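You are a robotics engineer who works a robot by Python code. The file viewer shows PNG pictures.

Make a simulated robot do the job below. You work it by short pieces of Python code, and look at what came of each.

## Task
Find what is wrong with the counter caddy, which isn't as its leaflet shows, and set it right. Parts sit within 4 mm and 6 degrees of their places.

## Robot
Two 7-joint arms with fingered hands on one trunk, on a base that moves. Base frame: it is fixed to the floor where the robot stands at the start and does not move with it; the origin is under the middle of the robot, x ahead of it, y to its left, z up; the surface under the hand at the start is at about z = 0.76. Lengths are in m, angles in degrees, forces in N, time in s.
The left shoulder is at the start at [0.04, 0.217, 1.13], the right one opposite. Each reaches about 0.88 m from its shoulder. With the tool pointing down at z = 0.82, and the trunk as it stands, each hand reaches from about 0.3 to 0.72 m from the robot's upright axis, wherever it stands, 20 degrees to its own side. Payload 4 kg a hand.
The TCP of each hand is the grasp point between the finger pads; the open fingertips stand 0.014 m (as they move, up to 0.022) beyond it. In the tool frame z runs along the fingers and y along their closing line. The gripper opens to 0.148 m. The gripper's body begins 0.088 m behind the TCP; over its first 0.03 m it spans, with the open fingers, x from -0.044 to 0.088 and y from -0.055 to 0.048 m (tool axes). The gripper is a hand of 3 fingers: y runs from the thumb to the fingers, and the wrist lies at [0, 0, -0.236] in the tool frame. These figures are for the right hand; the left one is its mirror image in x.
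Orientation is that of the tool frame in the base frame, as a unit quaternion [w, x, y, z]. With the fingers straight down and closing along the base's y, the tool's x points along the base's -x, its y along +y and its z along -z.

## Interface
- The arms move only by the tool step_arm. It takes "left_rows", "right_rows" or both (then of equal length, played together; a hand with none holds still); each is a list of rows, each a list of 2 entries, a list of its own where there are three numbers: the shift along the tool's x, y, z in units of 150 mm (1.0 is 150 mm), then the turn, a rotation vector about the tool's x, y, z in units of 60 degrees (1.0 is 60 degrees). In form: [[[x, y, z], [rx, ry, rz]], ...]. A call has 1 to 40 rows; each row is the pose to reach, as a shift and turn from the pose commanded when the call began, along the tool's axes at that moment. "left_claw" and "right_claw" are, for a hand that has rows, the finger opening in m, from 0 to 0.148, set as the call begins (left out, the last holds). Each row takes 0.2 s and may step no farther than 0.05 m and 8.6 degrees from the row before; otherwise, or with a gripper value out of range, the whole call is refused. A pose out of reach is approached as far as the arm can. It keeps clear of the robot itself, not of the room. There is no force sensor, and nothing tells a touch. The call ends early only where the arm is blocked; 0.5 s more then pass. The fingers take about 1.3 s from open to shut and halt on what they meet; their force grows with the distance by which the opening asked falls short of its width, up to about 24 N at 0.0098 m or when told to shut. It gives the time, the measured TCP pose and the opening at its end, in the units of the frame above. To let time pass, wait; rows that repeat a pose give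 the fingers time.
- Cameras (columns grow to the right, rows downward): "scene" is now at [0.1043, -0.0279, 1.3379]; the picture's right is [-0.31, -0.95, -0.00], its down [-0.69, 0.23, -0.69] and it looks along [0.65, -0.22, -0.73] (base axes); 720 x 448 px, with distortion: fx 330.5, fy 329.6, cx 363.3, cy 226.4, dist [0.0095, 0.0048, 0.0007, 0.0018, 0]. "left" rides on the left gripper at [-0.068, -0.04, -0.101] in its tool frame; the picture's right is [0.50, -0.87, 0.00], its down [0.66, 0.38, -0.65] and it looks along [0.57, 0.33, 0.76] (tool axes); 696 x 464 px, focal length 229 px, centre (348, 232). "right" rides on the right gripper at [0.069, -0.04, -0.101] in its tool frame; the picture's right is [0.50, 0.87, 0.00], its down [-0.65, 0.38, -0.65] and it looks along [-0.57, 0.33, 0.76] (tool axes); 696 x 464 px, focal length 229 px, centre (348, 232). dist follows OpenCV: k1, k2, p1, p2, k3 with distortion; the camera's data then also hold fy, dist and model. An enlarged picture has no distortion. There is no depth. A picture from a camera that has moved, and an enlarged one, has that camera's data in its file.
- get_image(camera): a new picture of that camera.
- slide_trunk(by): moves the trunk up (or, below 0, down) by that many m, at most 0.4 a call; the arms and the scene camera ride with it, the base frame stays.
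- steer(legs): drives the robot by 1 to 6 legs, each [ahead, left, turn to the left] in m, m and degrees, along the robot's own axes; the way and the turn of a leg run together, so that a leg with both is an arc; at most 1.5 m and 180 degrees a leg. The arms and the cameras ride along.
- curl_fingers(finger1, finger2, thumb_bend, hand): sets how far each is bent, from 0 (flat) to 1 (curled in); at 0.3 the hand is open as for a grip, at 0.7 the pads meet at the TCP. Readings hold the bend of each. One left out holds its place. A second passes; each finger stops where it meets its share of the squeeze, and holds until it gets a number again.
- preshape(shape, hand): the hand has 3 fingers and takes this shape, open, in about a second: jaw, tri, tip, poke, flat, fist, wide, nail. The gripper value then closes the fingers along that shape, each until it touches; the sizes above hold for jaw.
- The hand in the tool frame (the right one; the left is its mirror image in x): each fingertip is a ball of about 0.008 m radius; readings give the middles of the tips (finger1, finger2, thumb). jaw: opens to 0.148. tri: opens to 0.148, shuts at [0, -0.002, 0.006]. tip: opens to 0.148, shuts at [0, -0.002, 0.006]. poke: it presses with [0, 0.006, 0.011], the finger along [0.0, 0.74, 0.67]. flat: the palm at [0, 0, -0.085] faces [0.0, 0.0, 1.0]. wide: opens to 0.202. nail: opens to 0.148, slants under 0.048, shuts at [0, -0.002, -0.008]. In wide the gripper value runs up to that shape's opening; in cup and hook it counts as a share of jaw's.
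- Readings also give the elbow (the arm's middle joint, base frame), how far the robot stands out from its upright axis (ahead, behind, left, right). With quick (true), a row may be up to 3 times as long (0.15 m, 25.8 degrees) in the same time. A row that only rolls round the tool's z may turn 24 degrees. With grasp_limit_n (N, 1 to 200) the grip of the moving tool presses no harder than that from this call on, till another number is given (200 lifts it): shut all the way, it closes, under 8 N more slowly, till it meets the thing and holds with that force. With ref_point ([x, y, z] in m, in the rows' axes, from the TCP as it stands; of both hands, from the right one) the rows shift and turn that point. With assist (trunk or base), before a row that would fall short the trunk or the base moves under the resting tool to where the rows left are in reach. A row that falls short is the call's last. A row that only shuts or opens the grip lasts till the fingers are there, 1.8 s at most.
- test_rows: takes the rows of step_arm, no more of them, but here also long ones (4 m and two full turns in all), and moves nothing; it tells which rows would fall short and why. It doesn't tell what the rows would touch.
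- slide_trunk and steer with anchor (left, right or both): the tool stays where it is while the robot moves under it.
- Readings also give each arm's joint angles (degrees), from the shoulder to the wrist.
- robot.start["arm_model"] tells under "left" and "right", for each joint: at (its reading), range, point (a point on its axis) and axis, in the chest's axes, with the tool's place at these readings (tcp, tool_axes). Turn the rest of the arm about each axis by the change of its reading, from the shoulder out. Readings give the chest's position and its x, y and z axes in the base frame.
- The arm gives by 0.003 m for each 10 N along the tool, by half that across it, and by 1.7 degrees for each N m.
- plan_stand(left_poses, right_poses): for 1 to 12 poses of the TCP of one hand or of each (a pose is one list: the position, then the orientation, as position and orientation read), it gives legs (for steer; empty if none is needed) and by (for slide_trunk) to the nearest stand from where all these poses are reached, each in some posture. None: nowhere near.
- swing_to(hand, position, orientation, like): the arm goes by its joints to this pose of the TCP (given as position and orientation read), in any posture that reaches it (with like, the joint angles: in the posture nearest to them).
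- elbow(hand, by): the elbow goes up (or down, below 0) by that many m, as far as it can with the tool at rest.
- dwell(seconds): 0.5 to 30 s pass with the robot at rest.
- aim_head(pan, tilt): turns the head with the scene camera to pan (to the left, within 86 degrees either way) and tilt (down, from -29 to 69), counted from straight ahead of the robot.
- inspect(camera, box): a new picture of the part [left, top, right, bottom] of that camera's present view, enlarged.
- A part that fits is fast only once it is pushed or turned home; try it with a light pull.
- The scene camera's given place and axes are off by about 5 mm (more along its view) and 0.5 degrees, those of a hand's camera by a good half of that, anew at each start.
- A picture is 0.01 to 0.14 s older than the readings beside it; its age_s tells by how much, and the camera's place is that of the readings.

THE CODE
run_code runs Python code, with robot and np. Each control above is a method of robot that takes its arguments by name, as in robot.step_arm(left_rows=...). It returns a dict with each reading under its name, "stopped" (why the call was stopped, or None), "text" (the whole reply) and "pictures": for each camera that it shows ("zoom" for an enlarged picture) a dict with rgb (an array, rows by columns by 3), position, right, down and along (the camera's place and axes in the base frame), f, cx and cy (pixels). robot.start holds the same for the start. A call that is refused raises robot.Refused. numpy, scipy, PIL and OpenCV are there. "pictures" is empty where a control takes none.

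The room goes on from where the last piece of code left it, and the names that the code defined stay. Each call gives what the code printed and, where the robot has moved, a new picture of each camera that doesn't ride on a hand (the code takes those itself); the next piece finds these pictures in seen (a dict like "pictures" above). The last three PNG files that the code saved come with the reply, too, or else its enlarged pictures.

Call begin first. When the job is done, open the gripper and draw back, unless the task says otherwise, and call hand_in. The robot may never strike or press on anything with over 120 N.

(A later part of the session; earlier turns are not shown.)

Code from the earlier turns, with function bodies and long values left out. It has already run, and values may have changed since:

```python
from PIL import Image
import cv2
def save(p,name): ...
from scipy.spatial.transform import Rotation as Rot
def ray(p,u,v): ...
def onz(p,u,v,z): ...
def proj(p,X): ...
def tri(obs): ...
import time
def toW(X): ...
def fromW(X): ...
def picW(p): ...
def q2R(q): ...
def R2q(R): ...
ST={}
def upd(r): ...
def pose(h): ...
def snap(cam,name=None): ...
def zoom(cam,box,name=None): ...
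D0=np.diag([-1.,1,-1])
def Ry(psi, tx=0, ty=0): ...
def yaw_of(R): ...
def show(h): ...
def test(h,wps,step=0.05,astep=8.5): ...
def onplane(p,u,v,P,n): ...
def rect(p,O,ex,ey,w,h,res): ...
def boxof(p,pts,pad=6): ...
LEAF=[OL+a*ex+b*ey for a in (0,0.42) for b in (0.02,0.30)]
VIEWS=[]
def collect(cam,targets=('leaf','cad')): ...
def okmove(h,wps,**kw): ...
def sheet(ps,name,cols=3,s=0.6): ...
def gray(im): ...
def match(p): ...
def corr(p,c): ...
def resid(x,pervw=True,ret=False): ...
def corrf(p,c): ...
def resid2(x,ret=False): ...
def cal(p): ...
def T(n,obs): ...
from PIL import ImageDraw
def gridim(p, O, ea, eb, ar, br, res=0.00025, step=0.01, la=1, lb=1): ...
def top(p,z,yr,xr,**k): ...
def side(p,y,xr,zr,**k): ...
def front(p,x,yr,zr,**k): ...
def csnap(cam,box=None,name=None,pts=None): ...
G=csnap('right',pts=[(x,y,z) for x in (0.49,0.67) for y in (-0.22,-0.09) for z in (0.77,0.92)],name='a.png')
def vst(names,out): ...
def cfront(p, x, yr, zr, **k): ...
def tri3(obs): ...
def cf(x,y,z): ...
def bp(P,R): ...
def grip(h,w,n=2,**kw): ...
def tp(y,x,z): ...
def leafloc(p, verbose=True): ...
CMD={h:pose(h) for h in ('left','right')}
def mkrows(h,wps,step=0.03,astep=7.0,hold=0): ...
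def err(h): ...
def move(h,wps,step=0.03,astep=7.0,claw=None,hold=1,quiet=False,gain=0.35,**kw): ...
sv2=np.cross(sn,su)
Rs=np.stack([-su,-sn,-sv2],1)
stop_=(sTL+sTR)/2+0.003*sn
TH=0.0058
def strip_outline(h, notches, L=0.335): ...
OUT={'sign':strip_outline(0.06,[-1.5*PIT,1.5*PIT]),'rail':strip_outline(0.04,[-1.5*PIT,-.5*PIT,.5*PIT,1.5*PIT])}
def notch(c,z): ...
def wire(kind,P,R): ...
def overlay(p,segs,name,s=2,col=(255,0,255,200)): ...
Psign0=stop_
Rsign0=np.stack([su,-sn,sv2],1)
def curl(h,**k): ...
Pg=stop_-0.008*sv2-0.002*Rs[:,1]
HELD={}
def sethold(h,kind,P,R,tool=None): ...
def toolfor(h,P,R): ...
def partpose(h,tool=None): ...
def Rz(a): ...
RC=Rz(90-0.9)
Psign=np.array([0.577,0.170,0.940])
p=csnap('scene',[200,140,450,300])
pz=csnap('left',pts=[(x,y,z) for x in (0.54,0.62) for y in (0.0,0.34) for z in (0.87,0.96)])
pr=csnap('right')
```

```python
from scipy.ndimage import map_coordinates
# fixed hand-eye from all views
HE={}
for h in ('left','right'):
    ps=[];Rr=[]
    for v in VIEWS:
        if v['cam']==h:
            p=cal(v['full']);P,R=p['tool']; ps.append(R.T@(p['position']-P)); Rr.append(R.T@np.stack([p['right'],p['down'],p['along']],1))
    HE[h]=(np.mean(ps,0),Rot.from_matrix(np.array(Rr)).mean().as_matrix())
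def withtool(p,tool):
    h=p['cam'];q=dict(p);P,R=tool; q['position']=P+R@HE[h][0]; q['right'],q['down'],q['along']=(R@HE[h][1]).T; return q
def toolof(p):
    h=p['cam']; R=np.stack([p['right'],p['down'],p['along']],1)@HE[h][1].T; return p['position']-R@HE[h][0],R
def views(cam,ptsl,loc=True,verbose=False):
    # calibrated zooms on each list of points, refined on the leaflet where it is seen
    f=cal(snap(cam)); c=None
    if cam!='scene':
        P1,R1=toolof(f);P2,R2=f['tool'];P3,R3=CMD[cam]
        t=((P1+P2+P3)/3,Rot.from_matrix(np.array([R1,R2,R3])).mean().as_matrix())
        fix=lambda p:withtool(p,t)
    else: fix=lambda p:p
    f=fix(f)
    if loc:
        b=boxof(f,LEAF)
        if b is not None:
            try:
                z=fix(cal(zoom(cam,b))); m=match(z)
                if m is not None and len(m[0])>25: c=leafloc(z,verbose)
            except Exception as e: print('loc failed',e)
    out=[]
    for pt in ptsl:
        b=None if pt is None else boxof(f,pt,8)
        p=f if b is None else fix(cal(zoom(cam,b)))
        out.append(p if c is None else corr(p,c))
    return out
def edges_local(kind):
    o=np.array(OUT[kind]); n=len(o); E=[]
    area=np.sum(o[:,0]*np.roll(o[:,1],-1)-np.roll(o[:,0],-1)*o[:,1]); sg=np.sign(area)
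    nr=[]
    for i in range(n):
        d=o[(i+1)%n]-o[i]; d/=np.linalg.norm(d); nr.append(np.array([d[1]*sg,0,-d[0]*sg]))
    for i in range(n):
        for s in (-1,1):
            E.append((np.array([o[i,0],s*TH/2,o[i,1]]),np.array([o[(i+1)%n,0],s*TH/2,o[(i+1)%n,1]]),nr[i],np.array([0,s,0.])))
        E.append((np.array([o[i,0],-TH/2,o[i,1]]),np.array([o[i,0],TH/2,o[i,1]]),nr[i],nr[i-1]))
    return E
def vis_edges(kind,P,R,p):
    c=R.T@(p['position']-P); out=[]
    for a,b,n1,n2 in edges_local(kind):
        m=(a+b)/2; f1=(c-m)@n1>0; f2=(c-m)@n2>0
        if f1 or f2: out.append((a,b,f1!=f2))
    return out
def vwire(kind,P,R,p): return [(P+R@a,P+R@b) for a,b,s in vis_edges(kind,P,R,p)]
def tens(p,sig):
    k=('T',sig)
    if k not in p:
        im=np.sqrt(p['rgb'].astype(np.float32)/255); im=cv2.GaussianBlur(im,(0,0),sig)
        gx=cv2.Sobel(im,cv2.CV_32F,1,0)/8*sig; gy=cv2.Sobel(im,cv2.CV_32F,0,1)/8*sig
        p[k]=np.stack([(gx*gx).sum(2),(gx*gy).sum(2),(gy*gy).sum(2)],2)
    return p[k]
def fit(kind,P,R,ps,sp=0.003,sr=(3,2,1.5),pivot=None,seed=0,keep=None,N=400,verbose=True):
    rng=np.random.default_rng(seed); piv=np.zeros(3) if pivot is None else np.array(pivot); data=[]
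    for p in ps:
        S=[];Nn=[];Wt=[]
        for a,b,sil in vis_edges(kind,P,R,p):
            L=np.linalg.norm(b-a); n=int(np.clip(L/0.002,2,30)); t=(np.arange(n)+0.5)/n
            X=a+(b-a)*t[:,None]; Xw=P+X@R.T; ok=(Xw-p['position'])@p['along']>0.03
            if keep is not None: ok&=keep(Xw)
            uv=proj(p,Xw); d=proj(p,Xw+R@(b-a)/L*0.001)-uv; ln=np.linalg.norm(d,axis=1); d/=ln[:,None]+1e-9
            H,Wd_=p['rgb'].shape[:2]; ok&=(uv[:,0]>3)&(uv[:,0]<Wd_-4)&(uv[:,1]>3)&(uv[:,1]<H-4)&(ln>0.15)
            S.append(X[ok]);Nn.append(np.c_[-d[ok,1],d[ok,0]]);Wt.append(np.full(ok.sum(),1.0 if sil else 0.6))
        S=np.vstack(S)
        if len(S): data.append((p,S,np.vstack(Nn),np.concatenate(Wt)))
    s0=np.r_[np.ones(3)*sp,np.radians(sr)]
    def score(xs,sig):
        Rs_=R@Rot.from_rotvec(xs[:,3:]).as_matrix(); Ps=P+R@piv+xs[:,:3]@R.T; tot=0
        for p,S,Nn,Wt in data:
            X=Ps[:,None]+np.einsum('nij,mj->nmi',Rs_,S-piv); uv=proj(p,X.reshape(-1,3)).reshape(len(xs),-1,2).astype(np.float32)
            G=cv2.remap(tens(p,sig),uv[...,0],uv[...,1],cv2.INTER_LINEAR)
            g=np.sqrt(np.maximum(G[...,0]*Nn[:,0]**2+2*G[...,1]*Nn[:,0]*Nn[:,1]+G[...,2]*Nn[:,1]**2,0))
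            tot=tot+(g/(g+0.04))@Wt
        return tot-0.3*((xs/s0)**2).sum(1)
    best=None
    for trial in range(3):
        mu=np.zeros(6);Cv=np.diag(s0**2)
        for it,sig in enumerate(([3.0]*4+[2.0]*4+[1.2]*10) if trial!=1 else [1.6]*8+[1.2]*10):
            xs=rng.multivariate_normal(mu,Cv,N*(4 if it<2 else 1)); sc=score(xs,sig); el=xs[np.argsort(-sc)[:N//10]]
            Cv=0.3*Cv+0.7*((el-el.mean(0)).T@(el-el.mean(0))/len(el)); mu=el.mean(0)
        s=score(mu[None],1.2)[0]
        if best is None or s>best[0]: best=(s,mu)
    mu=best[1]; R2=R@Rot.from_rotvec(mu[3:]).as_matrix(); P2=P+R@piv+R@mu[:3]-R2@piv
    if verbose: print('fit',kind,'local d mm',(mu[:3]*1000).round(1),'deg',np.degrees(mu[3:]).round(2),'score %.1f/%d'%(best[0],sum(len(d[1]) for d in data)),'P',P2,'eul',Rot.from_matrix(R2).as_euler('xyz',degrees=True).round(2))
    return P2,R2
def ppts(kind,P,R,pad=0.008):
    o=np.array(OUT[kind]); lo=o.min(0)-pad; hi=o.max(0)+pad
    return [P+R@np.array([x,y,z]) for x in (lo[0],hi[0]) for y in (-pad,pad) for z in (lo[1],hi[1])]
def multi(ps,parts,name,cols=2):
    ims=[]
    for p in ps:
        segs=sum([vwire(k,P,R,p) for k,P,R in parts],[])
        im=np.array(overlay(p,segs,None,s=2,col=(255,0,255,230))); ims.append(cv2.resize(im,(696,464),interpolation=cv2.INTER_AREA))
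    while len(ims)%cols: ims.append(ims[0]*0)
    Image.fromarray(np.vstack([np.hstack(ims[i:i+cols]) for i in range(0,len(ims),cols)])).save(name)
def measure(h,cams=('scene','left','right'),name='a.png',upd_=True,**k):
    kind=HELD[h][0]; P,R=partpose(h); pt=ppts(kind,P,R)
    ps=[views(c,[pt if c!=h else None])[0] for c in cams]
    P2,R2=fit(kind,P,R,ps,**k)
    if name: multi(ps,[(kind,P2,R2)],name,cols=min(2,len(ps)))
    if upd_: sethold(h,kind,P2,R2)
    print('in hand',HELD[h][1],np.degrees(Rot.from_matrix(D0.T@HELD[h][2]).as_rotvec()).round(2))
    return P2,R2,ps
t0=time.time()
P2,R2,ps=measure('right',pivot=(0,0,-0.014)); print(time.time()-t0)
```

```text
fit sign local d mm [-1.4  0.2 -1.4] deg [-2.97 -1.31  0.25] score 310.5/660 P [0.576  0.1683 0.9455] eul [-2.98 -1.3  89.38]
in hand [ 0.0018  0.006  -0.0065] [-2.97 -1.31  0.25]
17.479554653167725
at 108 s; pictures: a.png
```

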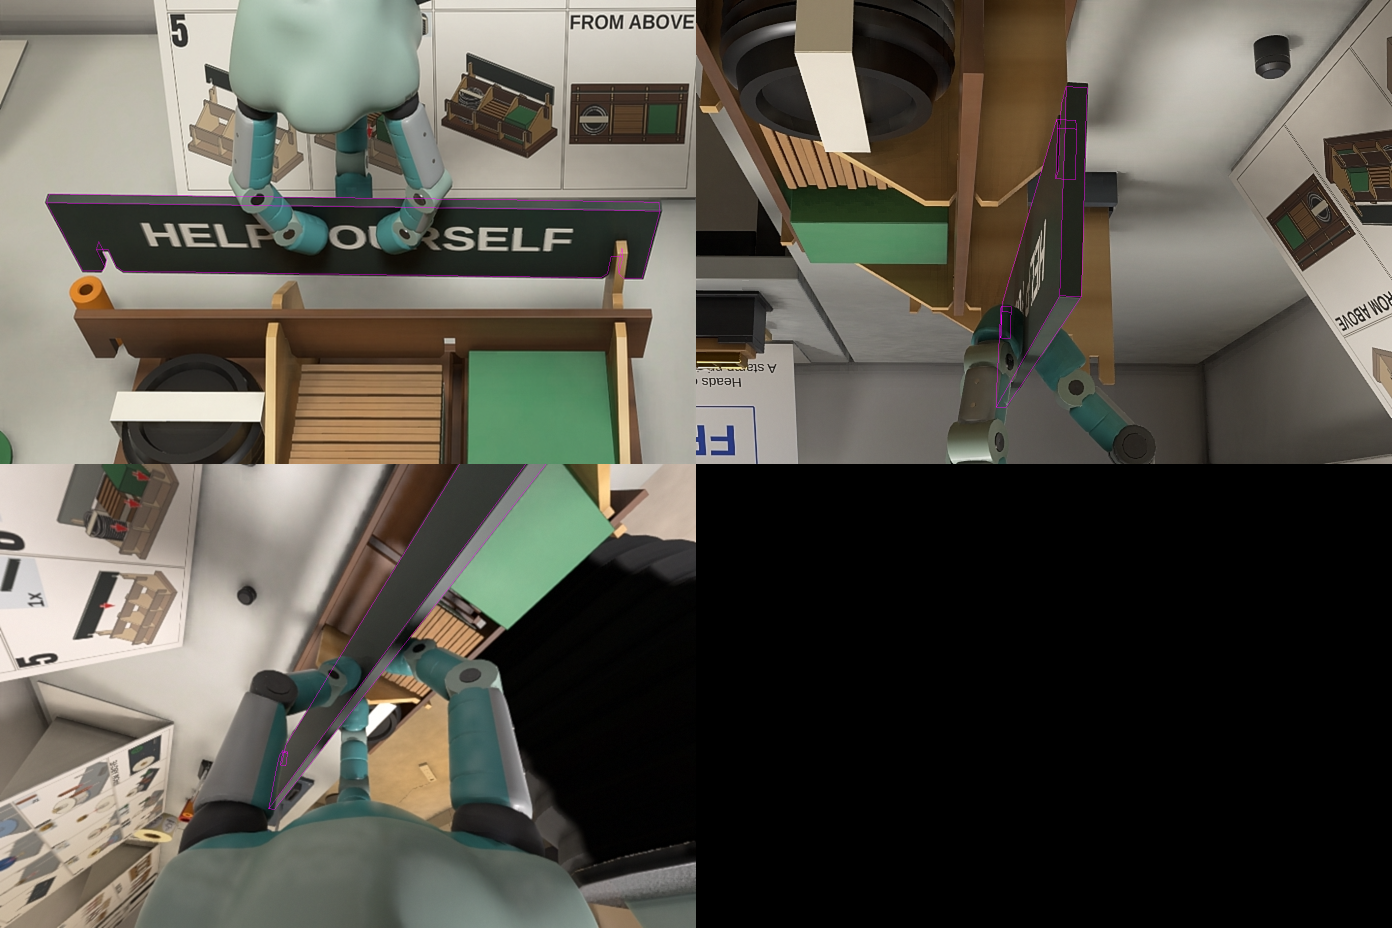

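```python
for i in range(2):
    move('right',toolfor('right',Psign+(0,0,0.005),RC),step=0.004,astep=1.5,gain=0.1)
    P2,R2,ps=measure('right',pivot=(0,0,-0.014),name=None)
print(ST['right_fingertips'])
```

```text
right at [0.5817 0.1706 0.9364] err mm [-1.  -0.9 -1.7] deg [ 0.09 -0.25  0.29] w 0.0119 J2,7 1.6 49.3
fit sign local d mm [0.2 0.5 0.3] deg [-2.77 -0.66  0.18] score 307.3/659 P [0.5758 0.17   0.9451] eul [-2.8  -0.67 89.32]
in hand [ 0.0017  0.0071 -0.0067] [-5.75 -1.97  0.41]
right at [0.5824 0.1726 0.9366] err mm [-1.1  1.3 -1. ] deg [-0.06 -0.29  0.12] w 0.0118 J2,7 0.5 46.1
fit sign local d mm [ 0.  -0.4 -0.8] deg [-1.33  0.6   0.27] score 305.2/659 P [0.577  0.1703 0.9441] eul [-1.36  0.61 89.37]
in hand [ 0.0015  0.007  -0.0059] [-7.08 -1.36  0.63]
[[0.0209, 0.0131, 0.006], [-0.0213, 0.0128, 0.0069], [-0.0001, -0.0037, 0.0029]]
at 110 s; pictures: scene, 280_zoom.png, 281_zoom.png, 283_zoom.png
```

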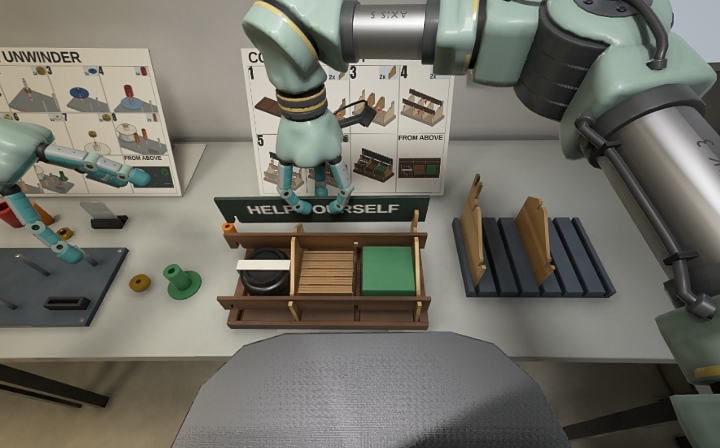

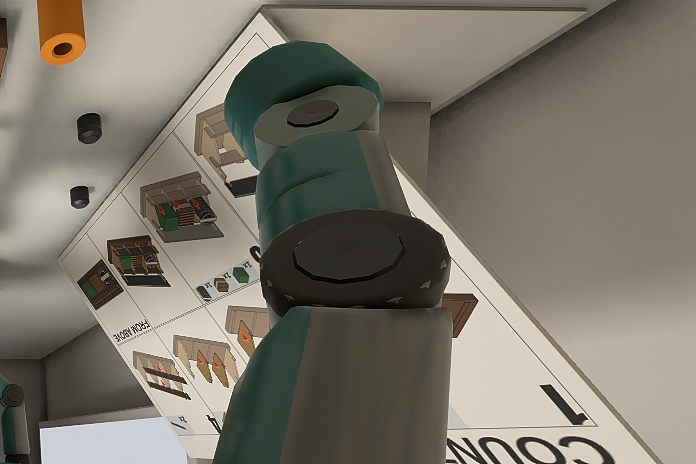

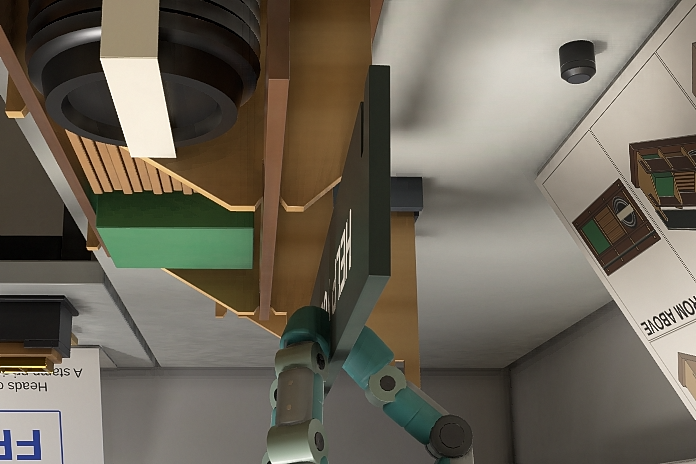

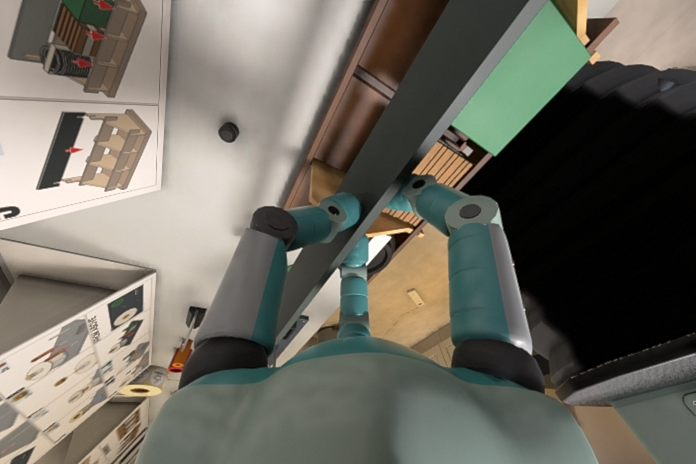

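```python
move('right',toolfor('right',Psign+(0,0,0.005),RC),step=0.004,astep=1.5,gain=0.1)
move('right',toolfor('right',Psign+(0,0,0.02),RC),step=0.003,gain=0.1)
P2,R2,ps=measure('right',pivot=(0,0,-0.014),name=None)
multi(ps[:2],[('sign',P2,R2)],'a.png')
```

```text
right at [0.5831 0.172  0.9386] err mm [-0.1  0.8  0.4] deg [-0.32 -0.47  0.41] w 0.0118 J2,7 0.5 44.7
right at [0.5829 0.1719 0.954 ] err mm [-0.3  0.7  0.8] deg [-0.01  0.    0.13] w 0.012 J2,7 0.7 43.9
fit sign local d mm [-0.1 -0.3  0.6] deg [-0.1  -0.01 -0.02] score 300.2/659 P [0.5773 0.17   0.9606] eul [-0.1  -0.01 89.09]
in hand [ 0.0016  0.0067 -0.0065] [-7.18 -1.37  0.61]
at 112 s; pictures: scene, a.png
```

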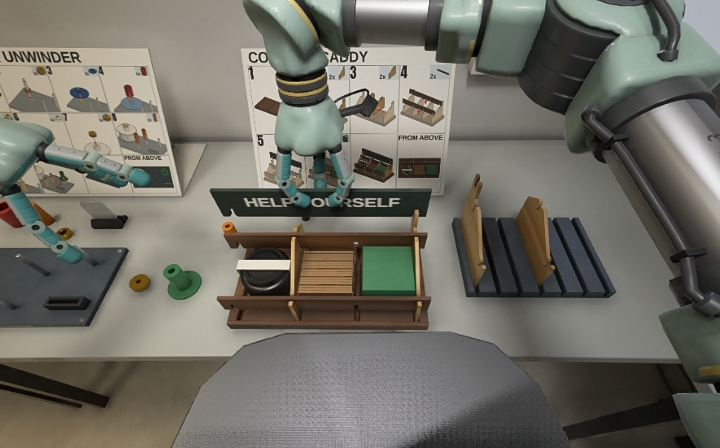

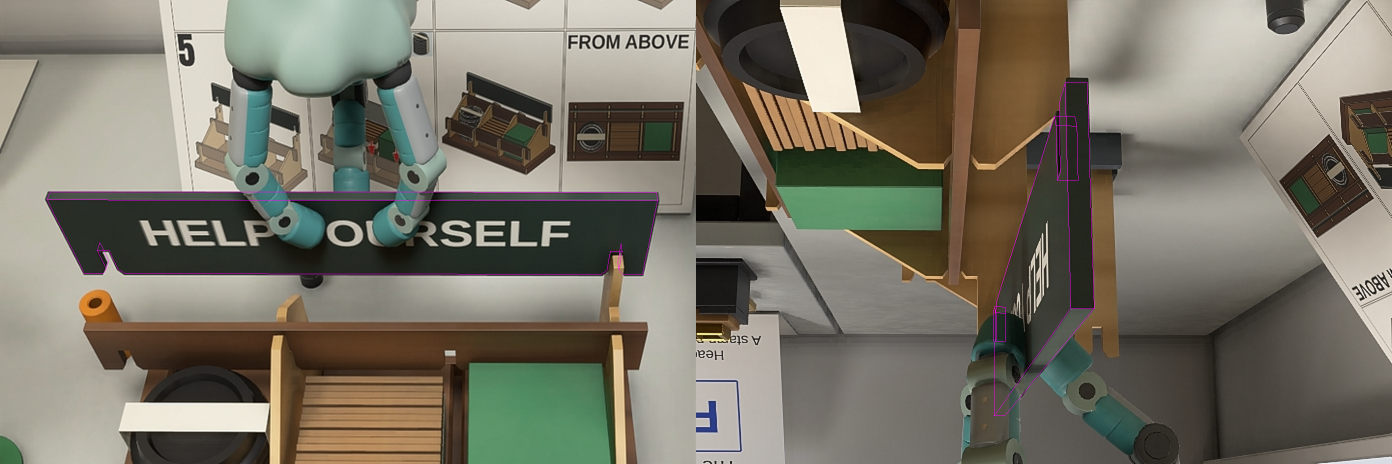

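```python
RR=Rz(-0.5)
def slot(k,x=0.577): return np.array([x,-0.0978-0.03785*(k-1)-0.0087*(x-0.577),0])
move('right',toolfor('right',Psign+(0,0,0.045),RC),step=0.004,gain=0.1)
move('right',toolfor('right',Psign+(0,0,0.085),RC),step=0.015)
wp=[toolfor('right',np.array([0.58,-0.05,1.025]),Rz(60)),toolfor('right',slot(7)+(0,0,1.01),RR)]
okmove('right',wp,step=0.025,astep=5)
okmove('right',toolfor('right',slot(7)+(0,0,0.86),RR),step=0.02)
upd(robot.aim_head(pan=-20,tilt=52))
P2,R2,ps=measure('right',cams=('scene','right'),pivot=(0,0,-0.014),sp=0.002,sr=(2,1,1))
```

```text
right at [0.5832 0.1708 0.9778] err mm [ 0.3 -0.5  0.2] deg [-0.   -0.1   0.11] w 0.012 J2,7 0.6 42.3
right at [0.5823 0.1714 1.0171] err mm [-0.6  0.2 -0.5] deg [-0.   -0.1   0.11] w 0.012 J2,7 0.3 39.2
right at [ 0.5803 -0.3323  1.0036] err mm [ 2.  -1.6  1. ] deg [-0.22  0.02  0.28] w 0.012 J2,7 67.8 73.7
right at [ 0.5787 -0.3284  0.8511] err mm [ 0.4  2.4 -1.5] deg [-0.12  0.16  0.29] w 0.012 J2,7 69.2 85.7
fit sign local d mm [-2.1  1.8  0.6] deg [ 0.41 -0.12  0.06] score 213.2/420 P [ 0.575  -0.3224  0.86  ] eul [ 0.36 -0.07 -0.34]
in hand [ 0.0038  0.0084 -0.0068] [-6.78 -1.49  0.68]
at 124 s; pictures: scene, a.png
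```

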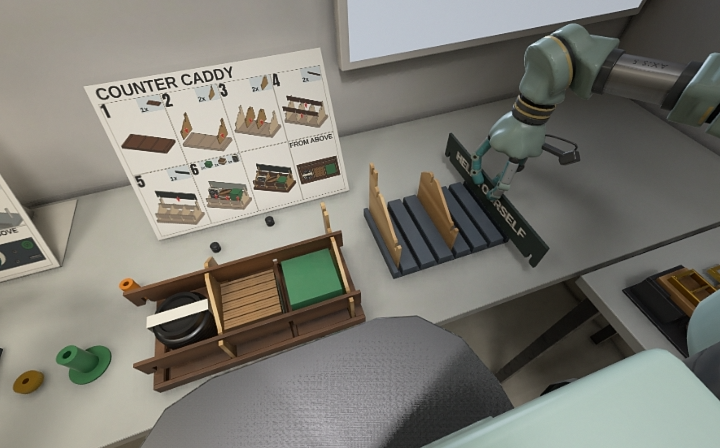

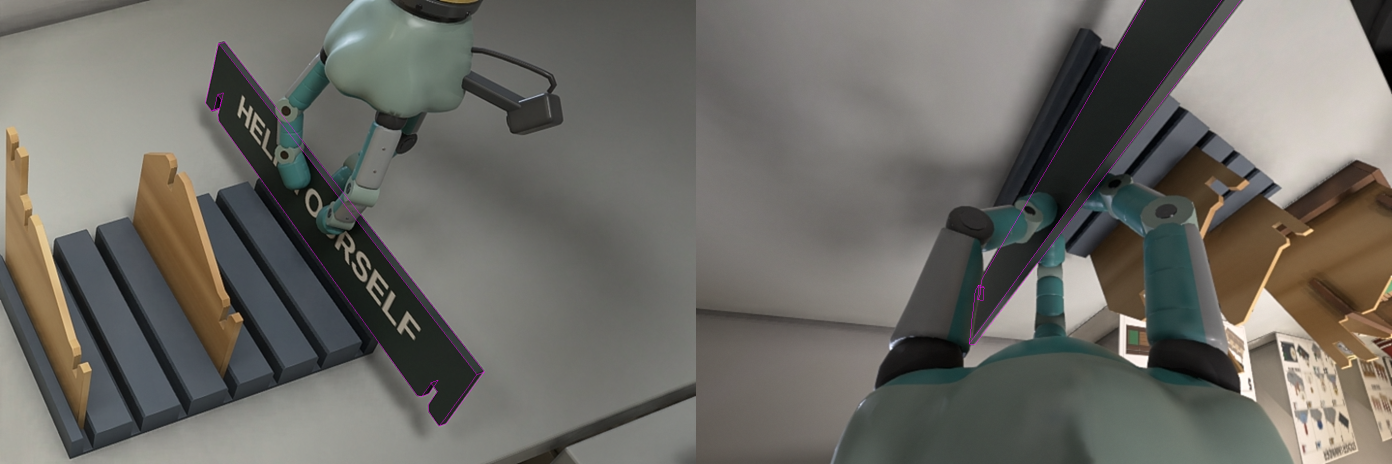

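```python
def rackwire():
    s=[]
    for k in range(1,8):
        for d in (-0.0046,0.0046):
            s.append((slot(k,0.492)+(0,d,0.7845),slot(k,0.661)+(0,d,0.7845)))
    for x in (0.492,0.661): s.append((slot(1,x)+(0,0.0135,0.7845),slot(7,x)+(0,-0.0135,0.7845)))
    for k,d in ((1,0.0135),(7,-0.0135)): s.append((slot(k,0.492)+(0,d,0.7845),slot(k,0.661)+(0,d,0.7845)))
    return s
def multi(ps,parts,name,cols=2,extra=None):
    ims=[]
    for p in ps:
        segs=sum([vwire(k,P,R,p) for k,P,R in parts],[])
        im=overlay(p,segs,None,s=2,col=(255,0,255,230))
        if extra:
            d=ImageDraw.Draw(im,'RGBA')
            for a,b in extra:
                X=np.linspace(a,b,6); X=X[(X-p['position'])@p['along']>0.02]
                if len(X)>1: d.line([tuple(v) for v in (proj(p,X)+0.5)*2-0.5],fill=(0,255,255,230),width=1)
        ims.append(cv2.resize(np.array(im),(696,464),interpolation=cv2.INTER_AREA))
    while len(ims)%cols: ims.append(ims[0]*0)
    Image.fromarray(np.vstack([np.hstack(ims[i:i+cols]) for i in range(0,len(ims),cols)])).save(name)
move('right',toolfor('right',slot(7)+(0,0,0.849),RR),step=0.005,gain=0)
P,R=partpose('right')
box=[slot(7,x)+(0,y,z) for x in (0.48,0.56) for y in (-0.02,0.03) for z in (0.77,0.81)]
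box2=[slot(7,x)+(0,y,z) for x in (0.47,0.68) for y in (-0.02,0.05) for z in (0.77,0.85)]
pa,pb=views('scene',[box2,ppts('sign',P,R)],verbose=True); pc,pd=views('right',[box,None],verbose=True)
P2,R2=fit('sign',P,R,[pa,pb,pc,pd],sp=0.002,sr=(1,1,1))
multi([pa,pc],[('sign',P2,R2)],'a.png',extra=rackwire())
print('bottom centre',P2+R2@(0,0,-0.06),slot(7))
```

```text
right at [ 0.5799 -0.3315  0.8407] err mm [-0.6  1.  -0.4] deg [ 0.16  0.05 -0.23] w 0.012 J2,7 68.8 85.8
scene n 149 dpos [ 1.3129  0.673  -0.2026] drot [-0.0522  0.0657 -0.0081] rms 0.10160399498859708
fit sign local d mm [ 0.1 -0.3  0.1] deg [-1.02  0.34  0.06] score 340.4/671 P [ 0.5771 -0.3252  0.8491] eul [-1.02  0.34 -0.44]
bottom centre [ 0.5767 -0.3263  0.7891] [ 0.577  -0.3249  0.    ]
at 125 s; pictures: scene, a.png
```

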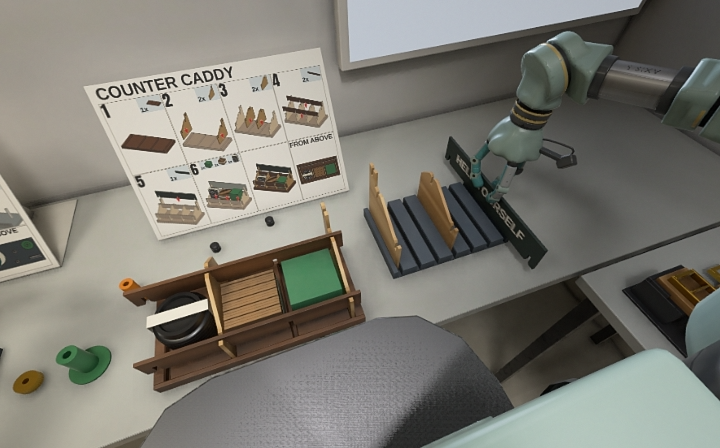

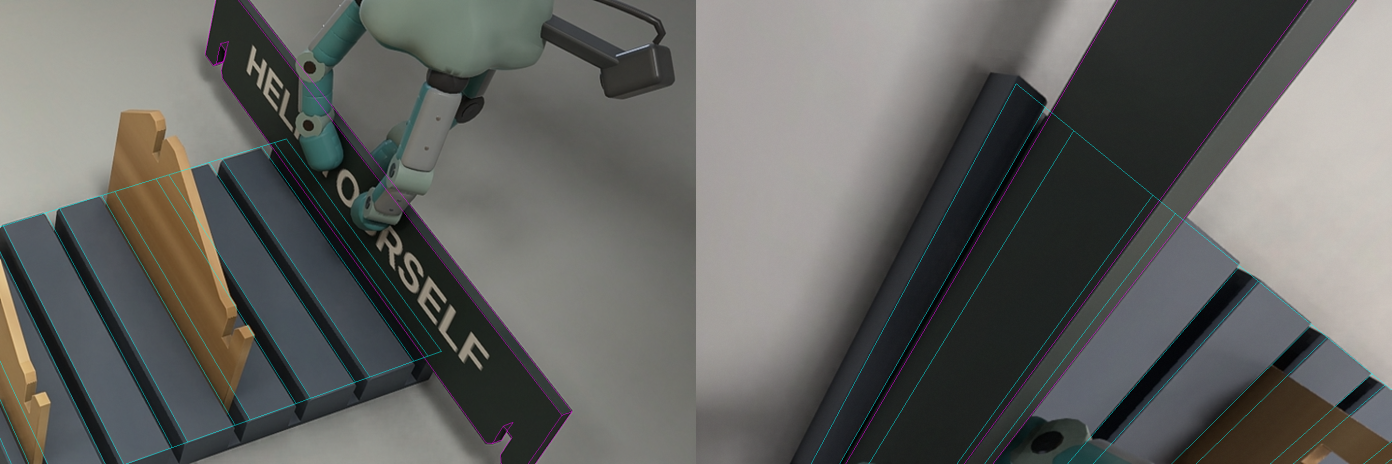

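```python
sethold('right','sign',P2,R2)
move('right',toolfor('right',slot(7)+(0,0,0.848),RR),step=0.003,gain=0)
move('right',toolfor('right',slot(7)+(0,0,0.838),RR),step=0.002,gain=0)
move('right',toolfor('right',slot(7)+(0,0,0.828),RR),step=0.002,gain=0)
P,R=partpose('right')
pa,pb=views('scene',[box2,ppts('sign',P,R)]); pc,pd=views('right',[box,None])
P2,R2=fit('sign',P,R,[pa,pb,pc,pd],sp=0.002,sr=(1,1,1),keep=lambda X:(X[:,2]>0.786)|(X[:,0]<0.49))
multi([pa,pc],[('sign',P2,R2)],'a.png')
```

```text
right at [ 0.5809 -0.3329  0.84  ] err mm [ 0.5 -0.8  0.1] deg [-0.14 -0.3   0.  ] w 0.012 J2,7 69.4 85.8
right at [ 0.5806 -0.3309  0.8296] err mm [ 0.2  1.2 -0.3] deg [-0.03 -0.28  0.  ] w 0.012 J2,7 69.2 86.3
right at [ 0.5813 -0.3305  0.8204] err mm [0.9 1.6 0.5] deg [-0.03 -0.28  0.  ] w 0.0119 J2,7 68.8 86.8
fit sign local d mm [-0.4 -0.3 -0. ] deg [ 1.58 -0.37  0.06] score 224.1/432 P [ 0.5766 -0.3252  0.828 ] eul [ 1.58 -0.37 -0.44]
at 128 s; pictures: scene, a.png
```

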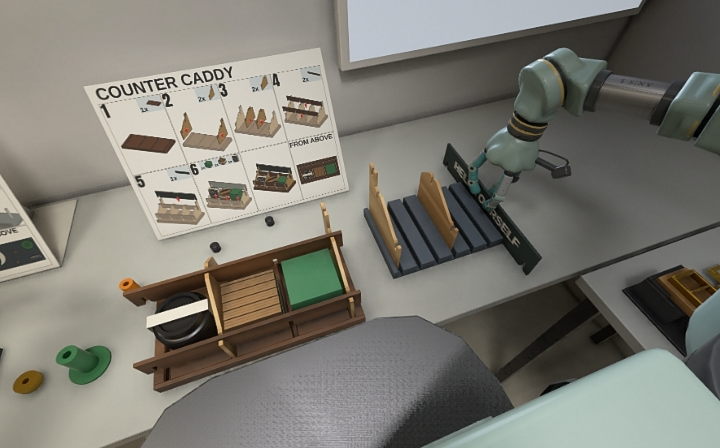

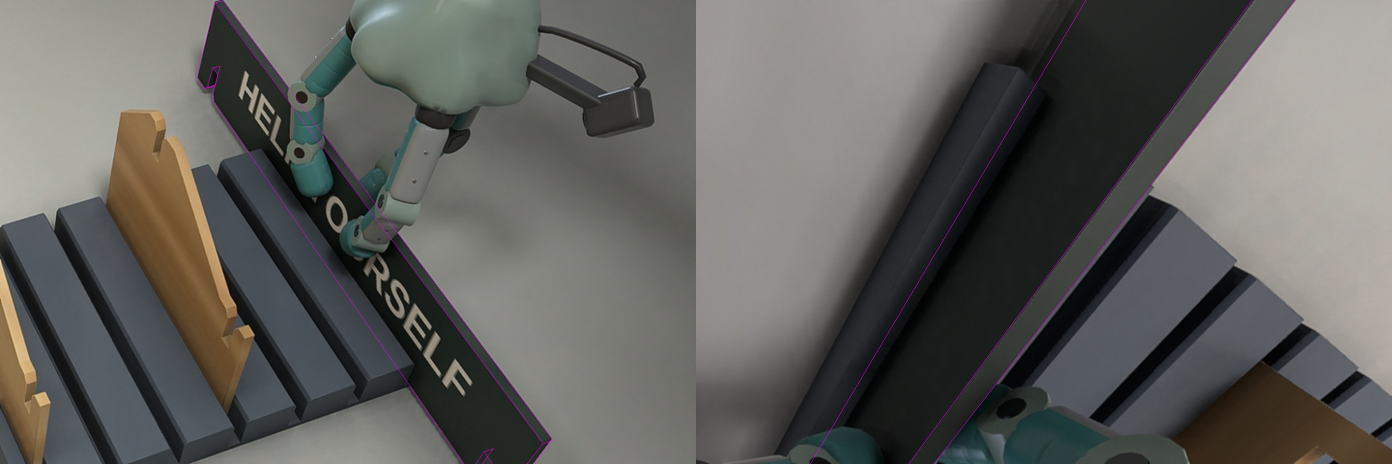

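```python
move('right',toolfor('right',slot(7)+(0,0,0.826),RR),step=0.002,gain=0)
curl('right',thumb_bend=0.62); curl('right',finger1=0.56,finger2=0.56,thumb_bend=0.60)
P,R=CMD['right']; move('right',(P+(0,0,0.04),R),step=0.01)
move('right',((0.57,-0.30,0.96),Ry(0)))
PART={}
Pdiv=np.array([0.5077,-0.2108,0.8797]); Pend=np.array([0.5088,-0.0973,0.8797]); Ps=slot(7)+(0,0,0.825)
sv_=views('scene',[ppts('sign',Ps,RR),ppts('div',Pdiv,RR),ppts('end',Pend,RR)],verbose=True)
rv_=views('right',[ppts('sign',Ps,RR),ppts('div',Pdiv,RR),ppts('end',Pend,RR)],verbose=True)
above=lambda X:X[:,2]>0.787
PART['sign']=fit('sign',Ps,RR,[sv_[0],rv_[0]],sp=0.002,sr=(2,0.5,0.5),pivot=(0,0,-0.05),keep=lambda X:(X[:,2]>0.786)|(X[:,0]<0.49))
PART['div']=fit('div',Pdiv,RR,[sv_[1],rv_[1],G],sp=0.0015,sr=(1,0.5,0.5),pivot=(0.075,0,-0.1),keep=above)
PART['end']=fit('end',Pend,RR,[sv_[2],rv_[2],G],sp=0.0015,sr=(1,0.5,0.5),pivot=(0.075,0,-0.1),keep=above)
multi([sv_[1],rv_[1],sv_[2],rv_[2]],[(k,)+PART[k] for k in PART],'a.png')
```

```text
right at [ 0.5818 -0.3309  0.8183] err mm [1.4 1.2 0.4] deg [-0.03 -0.28  0.  ] w 0.0119 J2,7 68.8 86.8
right w 0.0249 [[0.021, 0.0112, 0.0056], [-0.0213, 0.0127, 0.0065], [0.0003, -0.0215, 0.0059]] [0.61, 0.61, 0.62]
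right w 0.037 [[0.0292, 0.0168, 0.0063], [-0.029, 0.0172, 0.0059], [0.0, -0.0255, 0.0059]] [0.56, 0.56, 0.6]
right at [ 0.5805 -0.331   0.8582] err mm [0.1 1.1 0.3] deg [-0.02 -0.27 -0.13] w 0.0368 J2,7 69.8 84.8
right at [ 0.5708 -0.3003  0.9617] err mm [ 0.8 -0.3  1.7] deg [ 0.16 -0.2   0.14] w 0.0368 J2,7 67.0 88.0
scene n 149 dpos [ 1.3058  0.6496 -0.3148] drot [-0.0444  0.06   -0.0118] rms 0.11229464594519188
fit sign local d mm [-0.   2.2  1.2] deg [ 1.21 -0.25  0.11] score 134.4/265 P [ 0.5767 -0.3238  0.8262] eul [ 1.21 -0.25 -0.4 ]
fit div local d mm [-0.1 -0.1 -0.2] deg [-0.43 -0.07  0.14] score 433.2/872 P [ 0.5075 -0.2104  0.8794] eul [-0.43 -0.07 -0.36]
fit end local d mm [-0.3  0.6 -0.4] deg [-0.18  0.21  0.01] score 472.0/1053 P [ 0.5088 -0.0964  0.8796] eul [-0.18  0.21 -0.49]
at 134 s; pictures: scene, a.png
```

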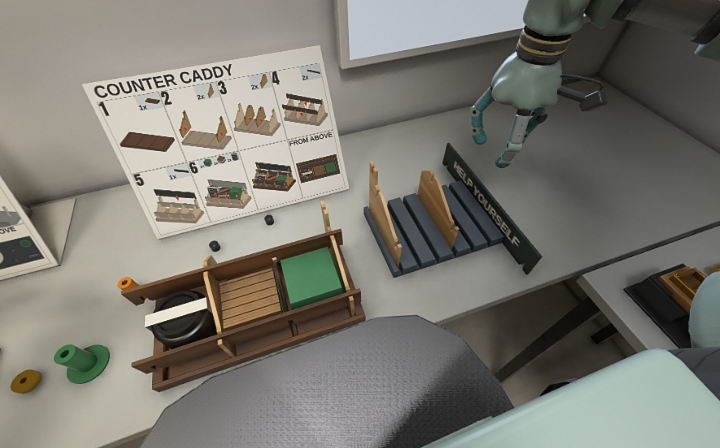

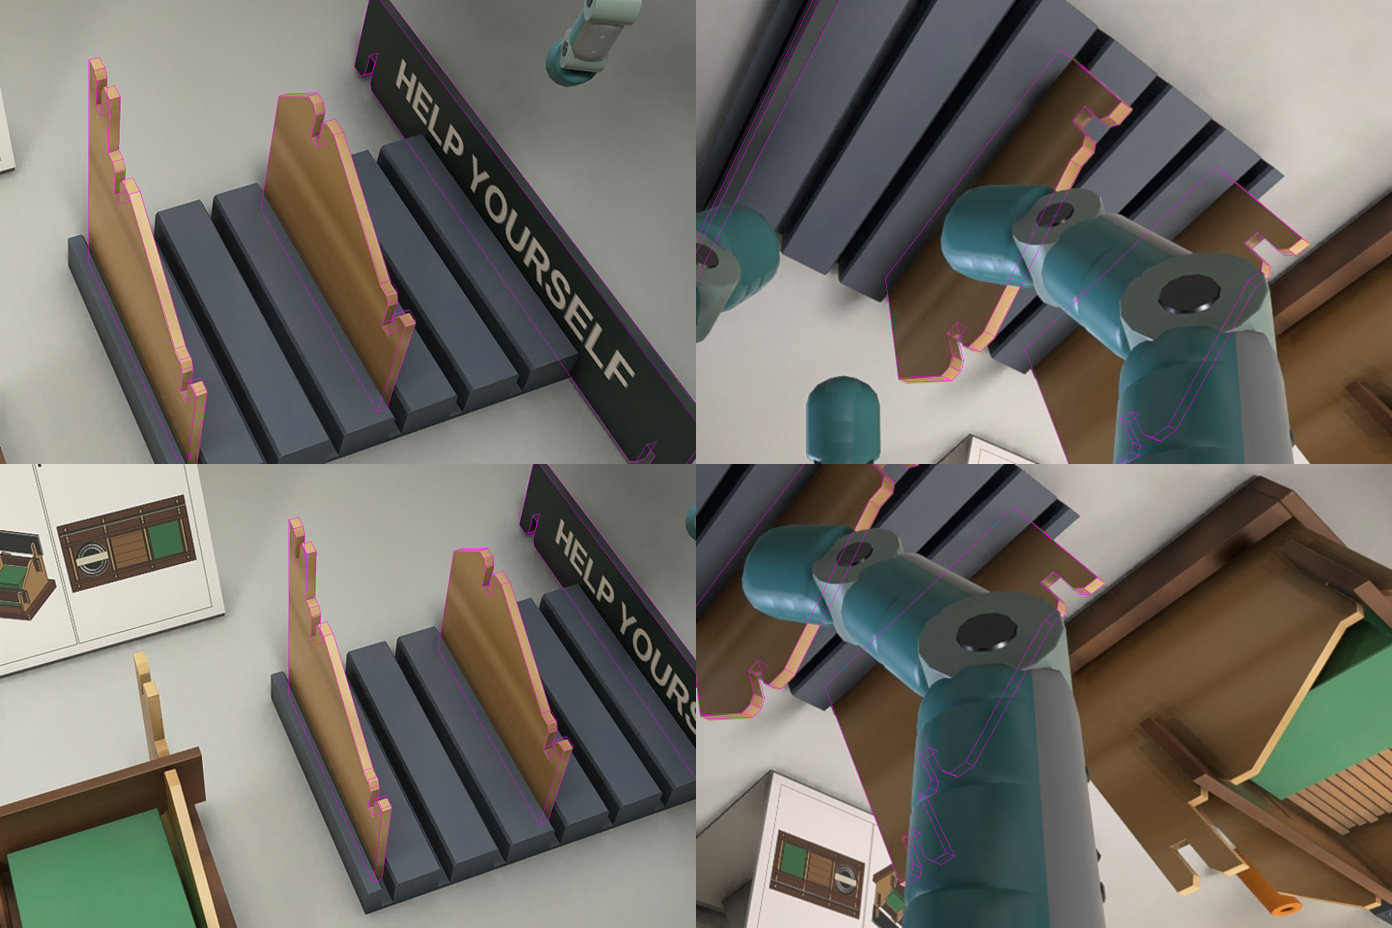

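```python
PB=-0.114
_f=[(0,PB),(0,-.0392)]+notch(.013,-.0392)+[(.026,-.0392),(.0912,0)]+notch(.1072,0)+[(.1202,0)]
OUT['div']=_f+[(.149,-.0255),(.149,PB)]
OUT['end']=_f+[(.1202,.0346)]+notch(.1347,.0346)+[(.149,.0346),(.149,PB)]
def Rx(a): return Rot.from_euler('x',a,degrees=True).as_matrix()
def plan_grip(h,kind,c,b,roll,flip=False):
    r=D0@Rx(roll)
    if flip: r=r@Rz(180)
    yc=0.0172-0.094*(b-0.56)+0.0005-0.008
    HELD[h]=(kind,np.array([0,yc,0.006])-r@np.array([c[0],0,c[1]]),r)
def preopen(h,b): curl(h,finger1=b-0.06,finger2=b-0.06,thumb_bend=0.61)
def pinch(h,b):
    curl(h,finger1=b,finger2=b,thumb_bend=0.66); curl(h,thumb_bend=0.80)
def unpinch(h,b):
    curl(h,thumb_bend=0.62); curl(h,finger1=b-0.06,finger2=b-0.06,thumb_bend=0.61)
Pd,Rd=PART['div']
plan_grip('right','div',(0.121,-0.027),0.63,-5)
preopen('right',0.63)
okmove('right',[toolfor('right',Pd+(0,0,0.09),Rd),toolfor('right',Pd+(0,0,0.045),Rd)],step=0.02)
move('right',toolfor('right',Pd+(0,0,0.04),Rd),step=0.01)
pv=views('right',[None])[0]
P2,R2=fit('div',Pd,Rd,[pv],sp=0.0015,sr=(0.2,0.2,0.3),keep=above)
multi([pv],[('div',Pd,Rd)],'a.png',cols=1)
```

```text
right w 0.0351 [[0.0292, 0.0168, 0.0063], [-0.029, 0.0172, 0.0059], [0.0005, -0.0246, 0.0061]] [0.56, 0.56, 0.61]
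right at [ 0.6289 -0.2161  0.9021] err mm [ 0.4 -1.3 -1.2] deg [-0.14  0.15 -0.11] w 0.0351 J2,7 54.5 99.1
right at [ 0.6286 -0.215   0.8984] err mm [ 0.1 -0.1  0.1] deg [-0.14  0.15 -0.11] w 0.0351 J2,7 54.5 99.3
fit div local d mm [-0.3  0.2 -0.1] deg [ 0.1   0.06 -0.05] score 122.9/229 P [ 0.5072 -0.2101  0.8793] eul [-0.33 -0.01 -0.4 ]
at 138 s; pictures: scene, a.png
```

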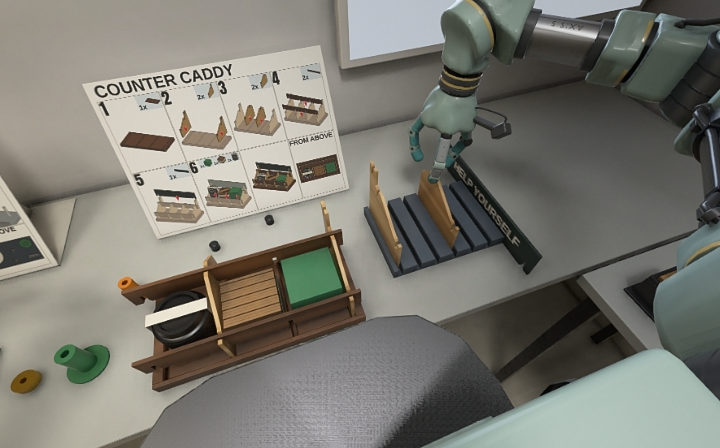

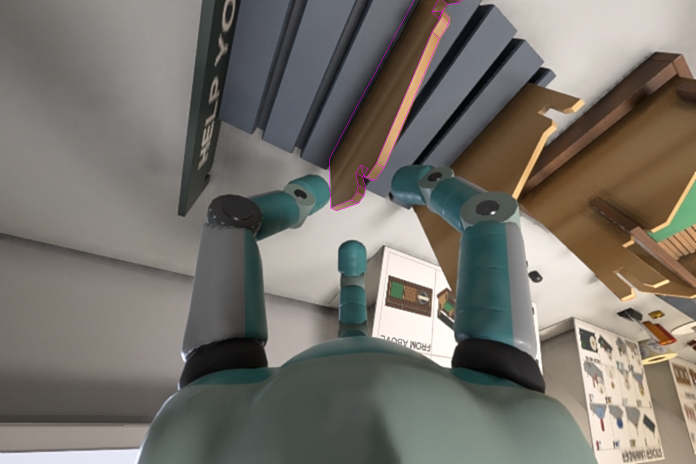

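```python
move('right',toolfor('right',Pd,Rd),step=0.008,gain=0.2)
pinch('right',0.63)
move('right',toolfor('right',Pd+(0,0,0.008),Rd),step=0.003,gain=0.1)
move('right',toolfor('right',Pd+(0,0,0.035),Rd),step=0.005,gain=0.2)
P2,R2,ps=measure('right',cams=('scene','right'),pivot=(0.121,0,-0.027),sp=0.0015,sr=(2.5,1,1))
print(ST['right_fingertips'])
```

```text
right at [ 0.6288 -0.2148  0.8571] err mm [ 0.3  0.1 -1.2] deg [-0.14  0.15 -0.11] w 0.0351 J2,7 54.2 101.3
right w 0.0166 [[0.019, 0.0095, 0.0066], [-0.0188, 0.0111, 0.0064], [0.0, -0.0146, 0.0065]] [0.63, 0.63, 0.66]
right w 0.0097 [[0.0186, 0.0133, 0.0064], [-0.018, 0.0127, 0.0067], [-0.0004, -0.0029, 0.0019]] [0.62, 0.62, 0.69]
right at [ 0.6284 -0.2165  0.8654] err mm [-0.1 -1.6 -0.9] deg [ 0.36  0.   -0.  ] w 0.0096 J2,7 54.7 100.9
right at [ 0.6278 -0.2148  0.8931] err mm [-0.7  0.1 -0.2] deg [ 0.36  0.   -0.  ] w 0.0096 J2,7 54.8 99.6
fit div local d mm [-0.7  1.5  1.4] deg [-8.67 -1.25 -0.23] score 283.8/606 P [ 0.5062 -0.2045  0.9127] eul [-9.02 -1.33 -0.48]
in hand [ 0.1222  0.0111 -0.0188] [-13.67  -1.26  -0.18]
[[0.0186, 0.0133, 0.0064], [-0.018, 0.0127, 0.0067], [-0.0004, -0.0029, 0.0019]]
at 145 s; pictures: scene, a.png
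```

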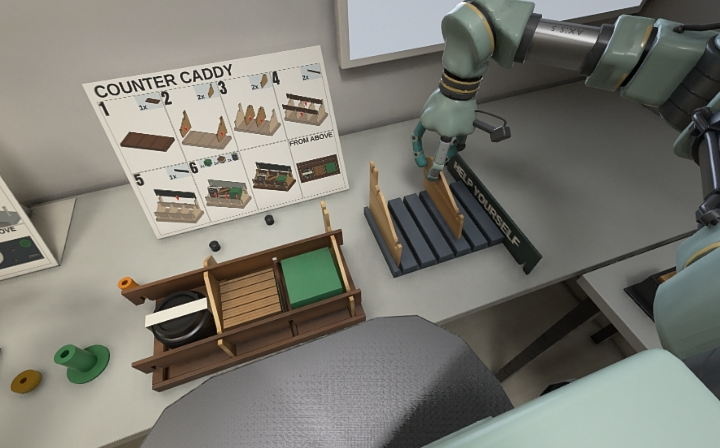

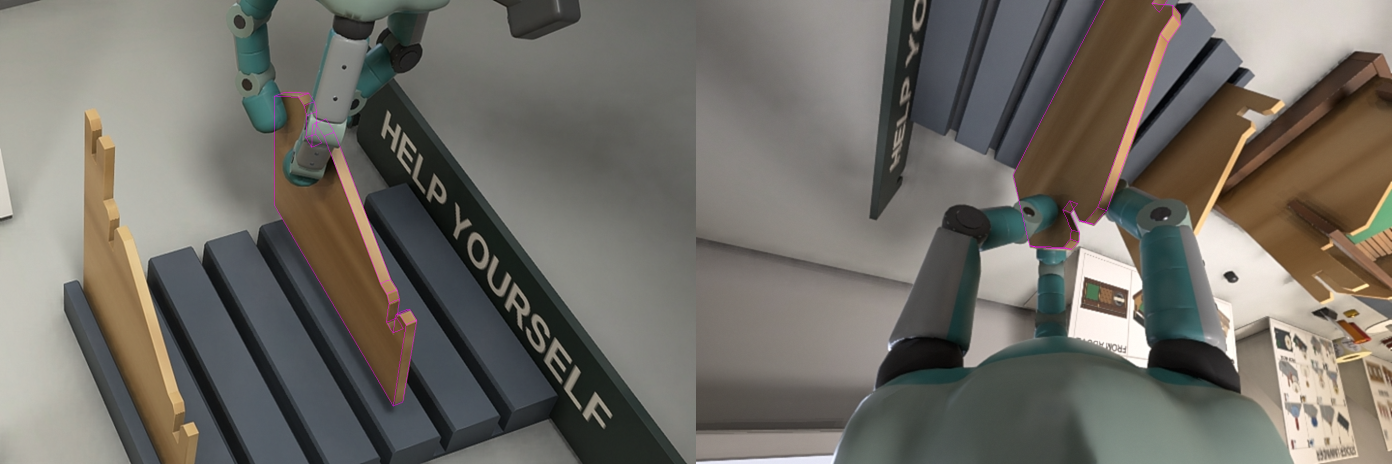

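```python
def rackpanel(k,dz=0,x=0.503): return slot(k,x)+(0,0.0004,0.8797+dz)
P,R=partpose('right')
move('right',toolfor('right',np.array([0.506,-0.208,0.92]),RR),step=0.01,astep=3)
move('right',toolfor('right',rackpanel(3,0.03),RR),step=0.01)
P2,R2,ps=measure('right',cams=('scene','right'),pivot=(0.121,0,-0.027),sp=0.0015,sr=(2,1,1),name=None)
move('right',toolfor('right',rackpanel(3,0.023),RR),step=0.005,gain=0)
P2,R2,ps=measure('right',cams=('scene','right'),pivot=(0.121,0,-0.027),sp=0.001,sr=(1,0.5,0.5),name=None)
print('bottom',P2+R2@(0,0,PB),P2+R2@(0.149,0,PB),'slot',slot(3,0.503),slot(3,0.652))
multi(ps,[('div',P2,R2)],'a.png',extra=rackwire())
```

```text
right at [ 0.6273 -0.2163  0.8964] err mm [-0.4 -1.5 -0.1] deg [ 0.05 -0.1  -0.18] w 0.0096 J2,7 57.1 94.0
right at [ 0.6253 -0.178   0.8845] err mm [ 0.6  1.2 -1.7] deg [-0.06 -0.13 -0.18] w 0.0096 J2,7 54.3 101.2
fit div local d mm [ 0.4  0.7 -0.9] deg [-0.72  0.05  0.15] score 302.4/604 P [ 0.5036 -0.1712  0.9082] eul [-0.75  0.01 -0.42]
in hand [ 0.1218  0.0116 -0.0179] [-14.39  -1.2   -0.04]
right at [ 0.6243 -0.179   0.8797] err mm [-0.   0.9 -0.3] deg [0.11 0.19 0.19] w 0.0096 J2,7 54.8 100.6
fit div local d mm [-0.4  0.2  0.7] deg [0.09 0.23 0.18] score 305.6/604 P [ 0.5027 -0.1727  0.9039] eul [ 0.09  0.23 -0.32]
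in hand [ 0.1221  0.0117 -0.0191] [-14.3   -0.95   0.11]
bottom [ 0.5023 -0.1725  0.7899] [ 0.6513 -0.1734  0.7893] slot [ 0.503  -0.1729  0.    ] [ 0.652  -0.1742  0.    ]
at 148 s; pictures: scene, a.png
```

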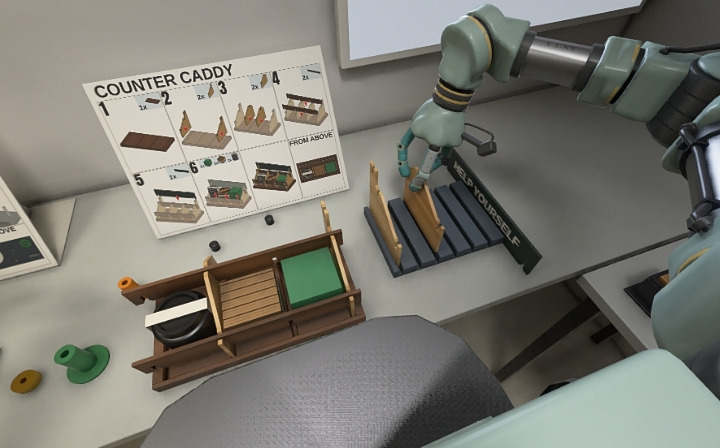

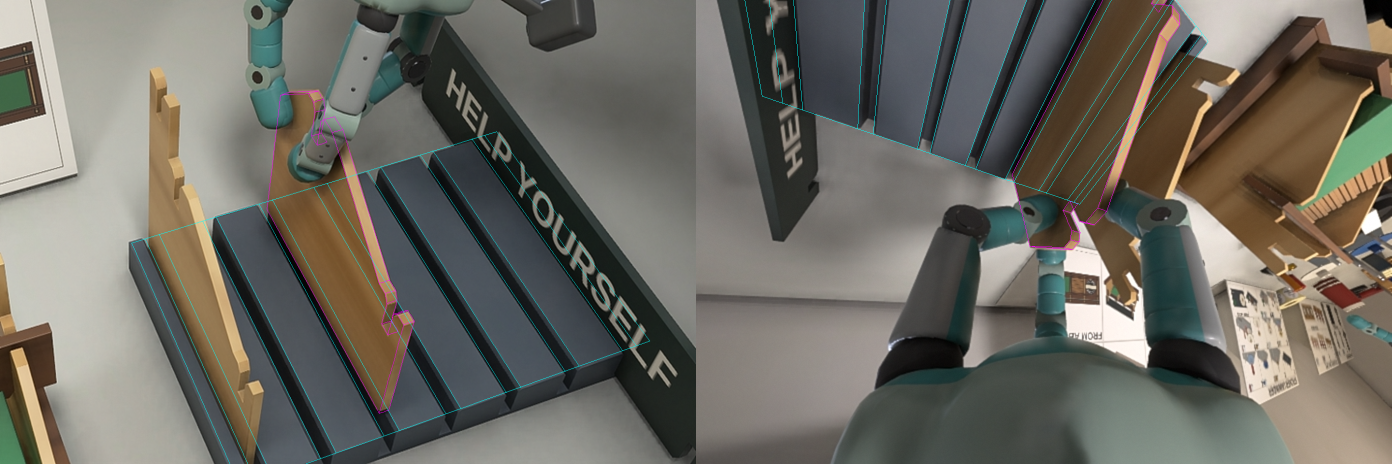

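```python
move('right',toolfor('right',rackpanel(3,0.012),RR),step=0.002,gain=0)
P2,R2,ps=measure('right',cams=('scene','right'),pivot=(0.121,0,-0.027),sp=0.001,sr=(1,0.5,0.5),name=None,upd_=False,keep=above)
if abs(P2[2]-0.8917)<0.002 and abs(Rot.from_matrix(R2).as_euler('xyz',degrees=True)[:2]).max()<1.5:
    move('right',toolfor('right',rackpanel(3,0.001),RR),step=0.002,gain=0)
    unpinch('right',0.63)
    P,R=CMD['right']; move('right',(P+(0,0,0.05),R),step=0.01)
    move('right',((0.58,-0.16,0.98),Ry(20)))
    sv_=views('scene',[ppts('div',rackpanel(3),RR)]); rv_=views('right',[ppts('div',rackpanel(3),RR)])
    PART['div']=fit('div',rackpanel(3),RR,sv_+rv_,sp=0.0015,sr=(1,0.5,0.5),pivot=(0.075,0,-0.1),keep=above)
    ps=sv_+rv_
multi(ps,[(k,)+PART[k] for k in PART],'a.png')
```

```text
right at [ 0.6251 -0.1803  0.8689] err mm [ 0.4 -0.2  0.6] deg [ 0.07 -0.17  0.21] w 0.0096 J2,7 54.9 101.1
fit div local d mm [ 0.4 -0.9  0.8] deg [ 0.33 -0.08  0.13] score 256.6/530 P [ 0.5034 -0.1738  0.8923] eul [ 0.33 -0.08 -0.38]
in hand [ 0.1221  0.0117 -0.0191] [-14.3   -0.95   0.11]
right at [ 0.6241 -0.1814  0.8577] err mm [-0.6 -1.2  0.4] deg [ 0.07 -0.17  0.21] w 0.0096 J2,7 54.8 101.7
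right w 0.0181 [[0.0176, 0.0113, 0.0072], [-0.0182, 0.0094, 0.0056], [0.0001, -0.0157, 0.0024]] [0.63, 0.63, 0.63]
right w 0.0357 [[0.0287, 0.0175, 0.0049], [-0.0288, 0.0171, 0.0047], [-0.0006, -0.0249, 0.0055]] [0.56, 0.57, 0.61]
right at [ 0.6244 -0.179   0.9074] err mm [-0.3  1.2  0.1] deg [ 0.05 -0.08  0.34] w 0.0358 J2,7 54.9 100.5
right at [ 0.5815 -0.1612  0.9797] err mm [ 1.5 -1.2 -0.3] deg [ 0.15 -0.07 -0.12] w 0.0358 J2,7 50.9 90.4
fit div local d mm [ 1.2 -0.8 -0.5] deg [ 4.94 -0.09 -0.04] score 254.8/573 P [ 0.5039 -0.1818  0.8787] eul [ 4.94 -0.09 -0.54]
at 156 s; pictures: scene, a.png
```

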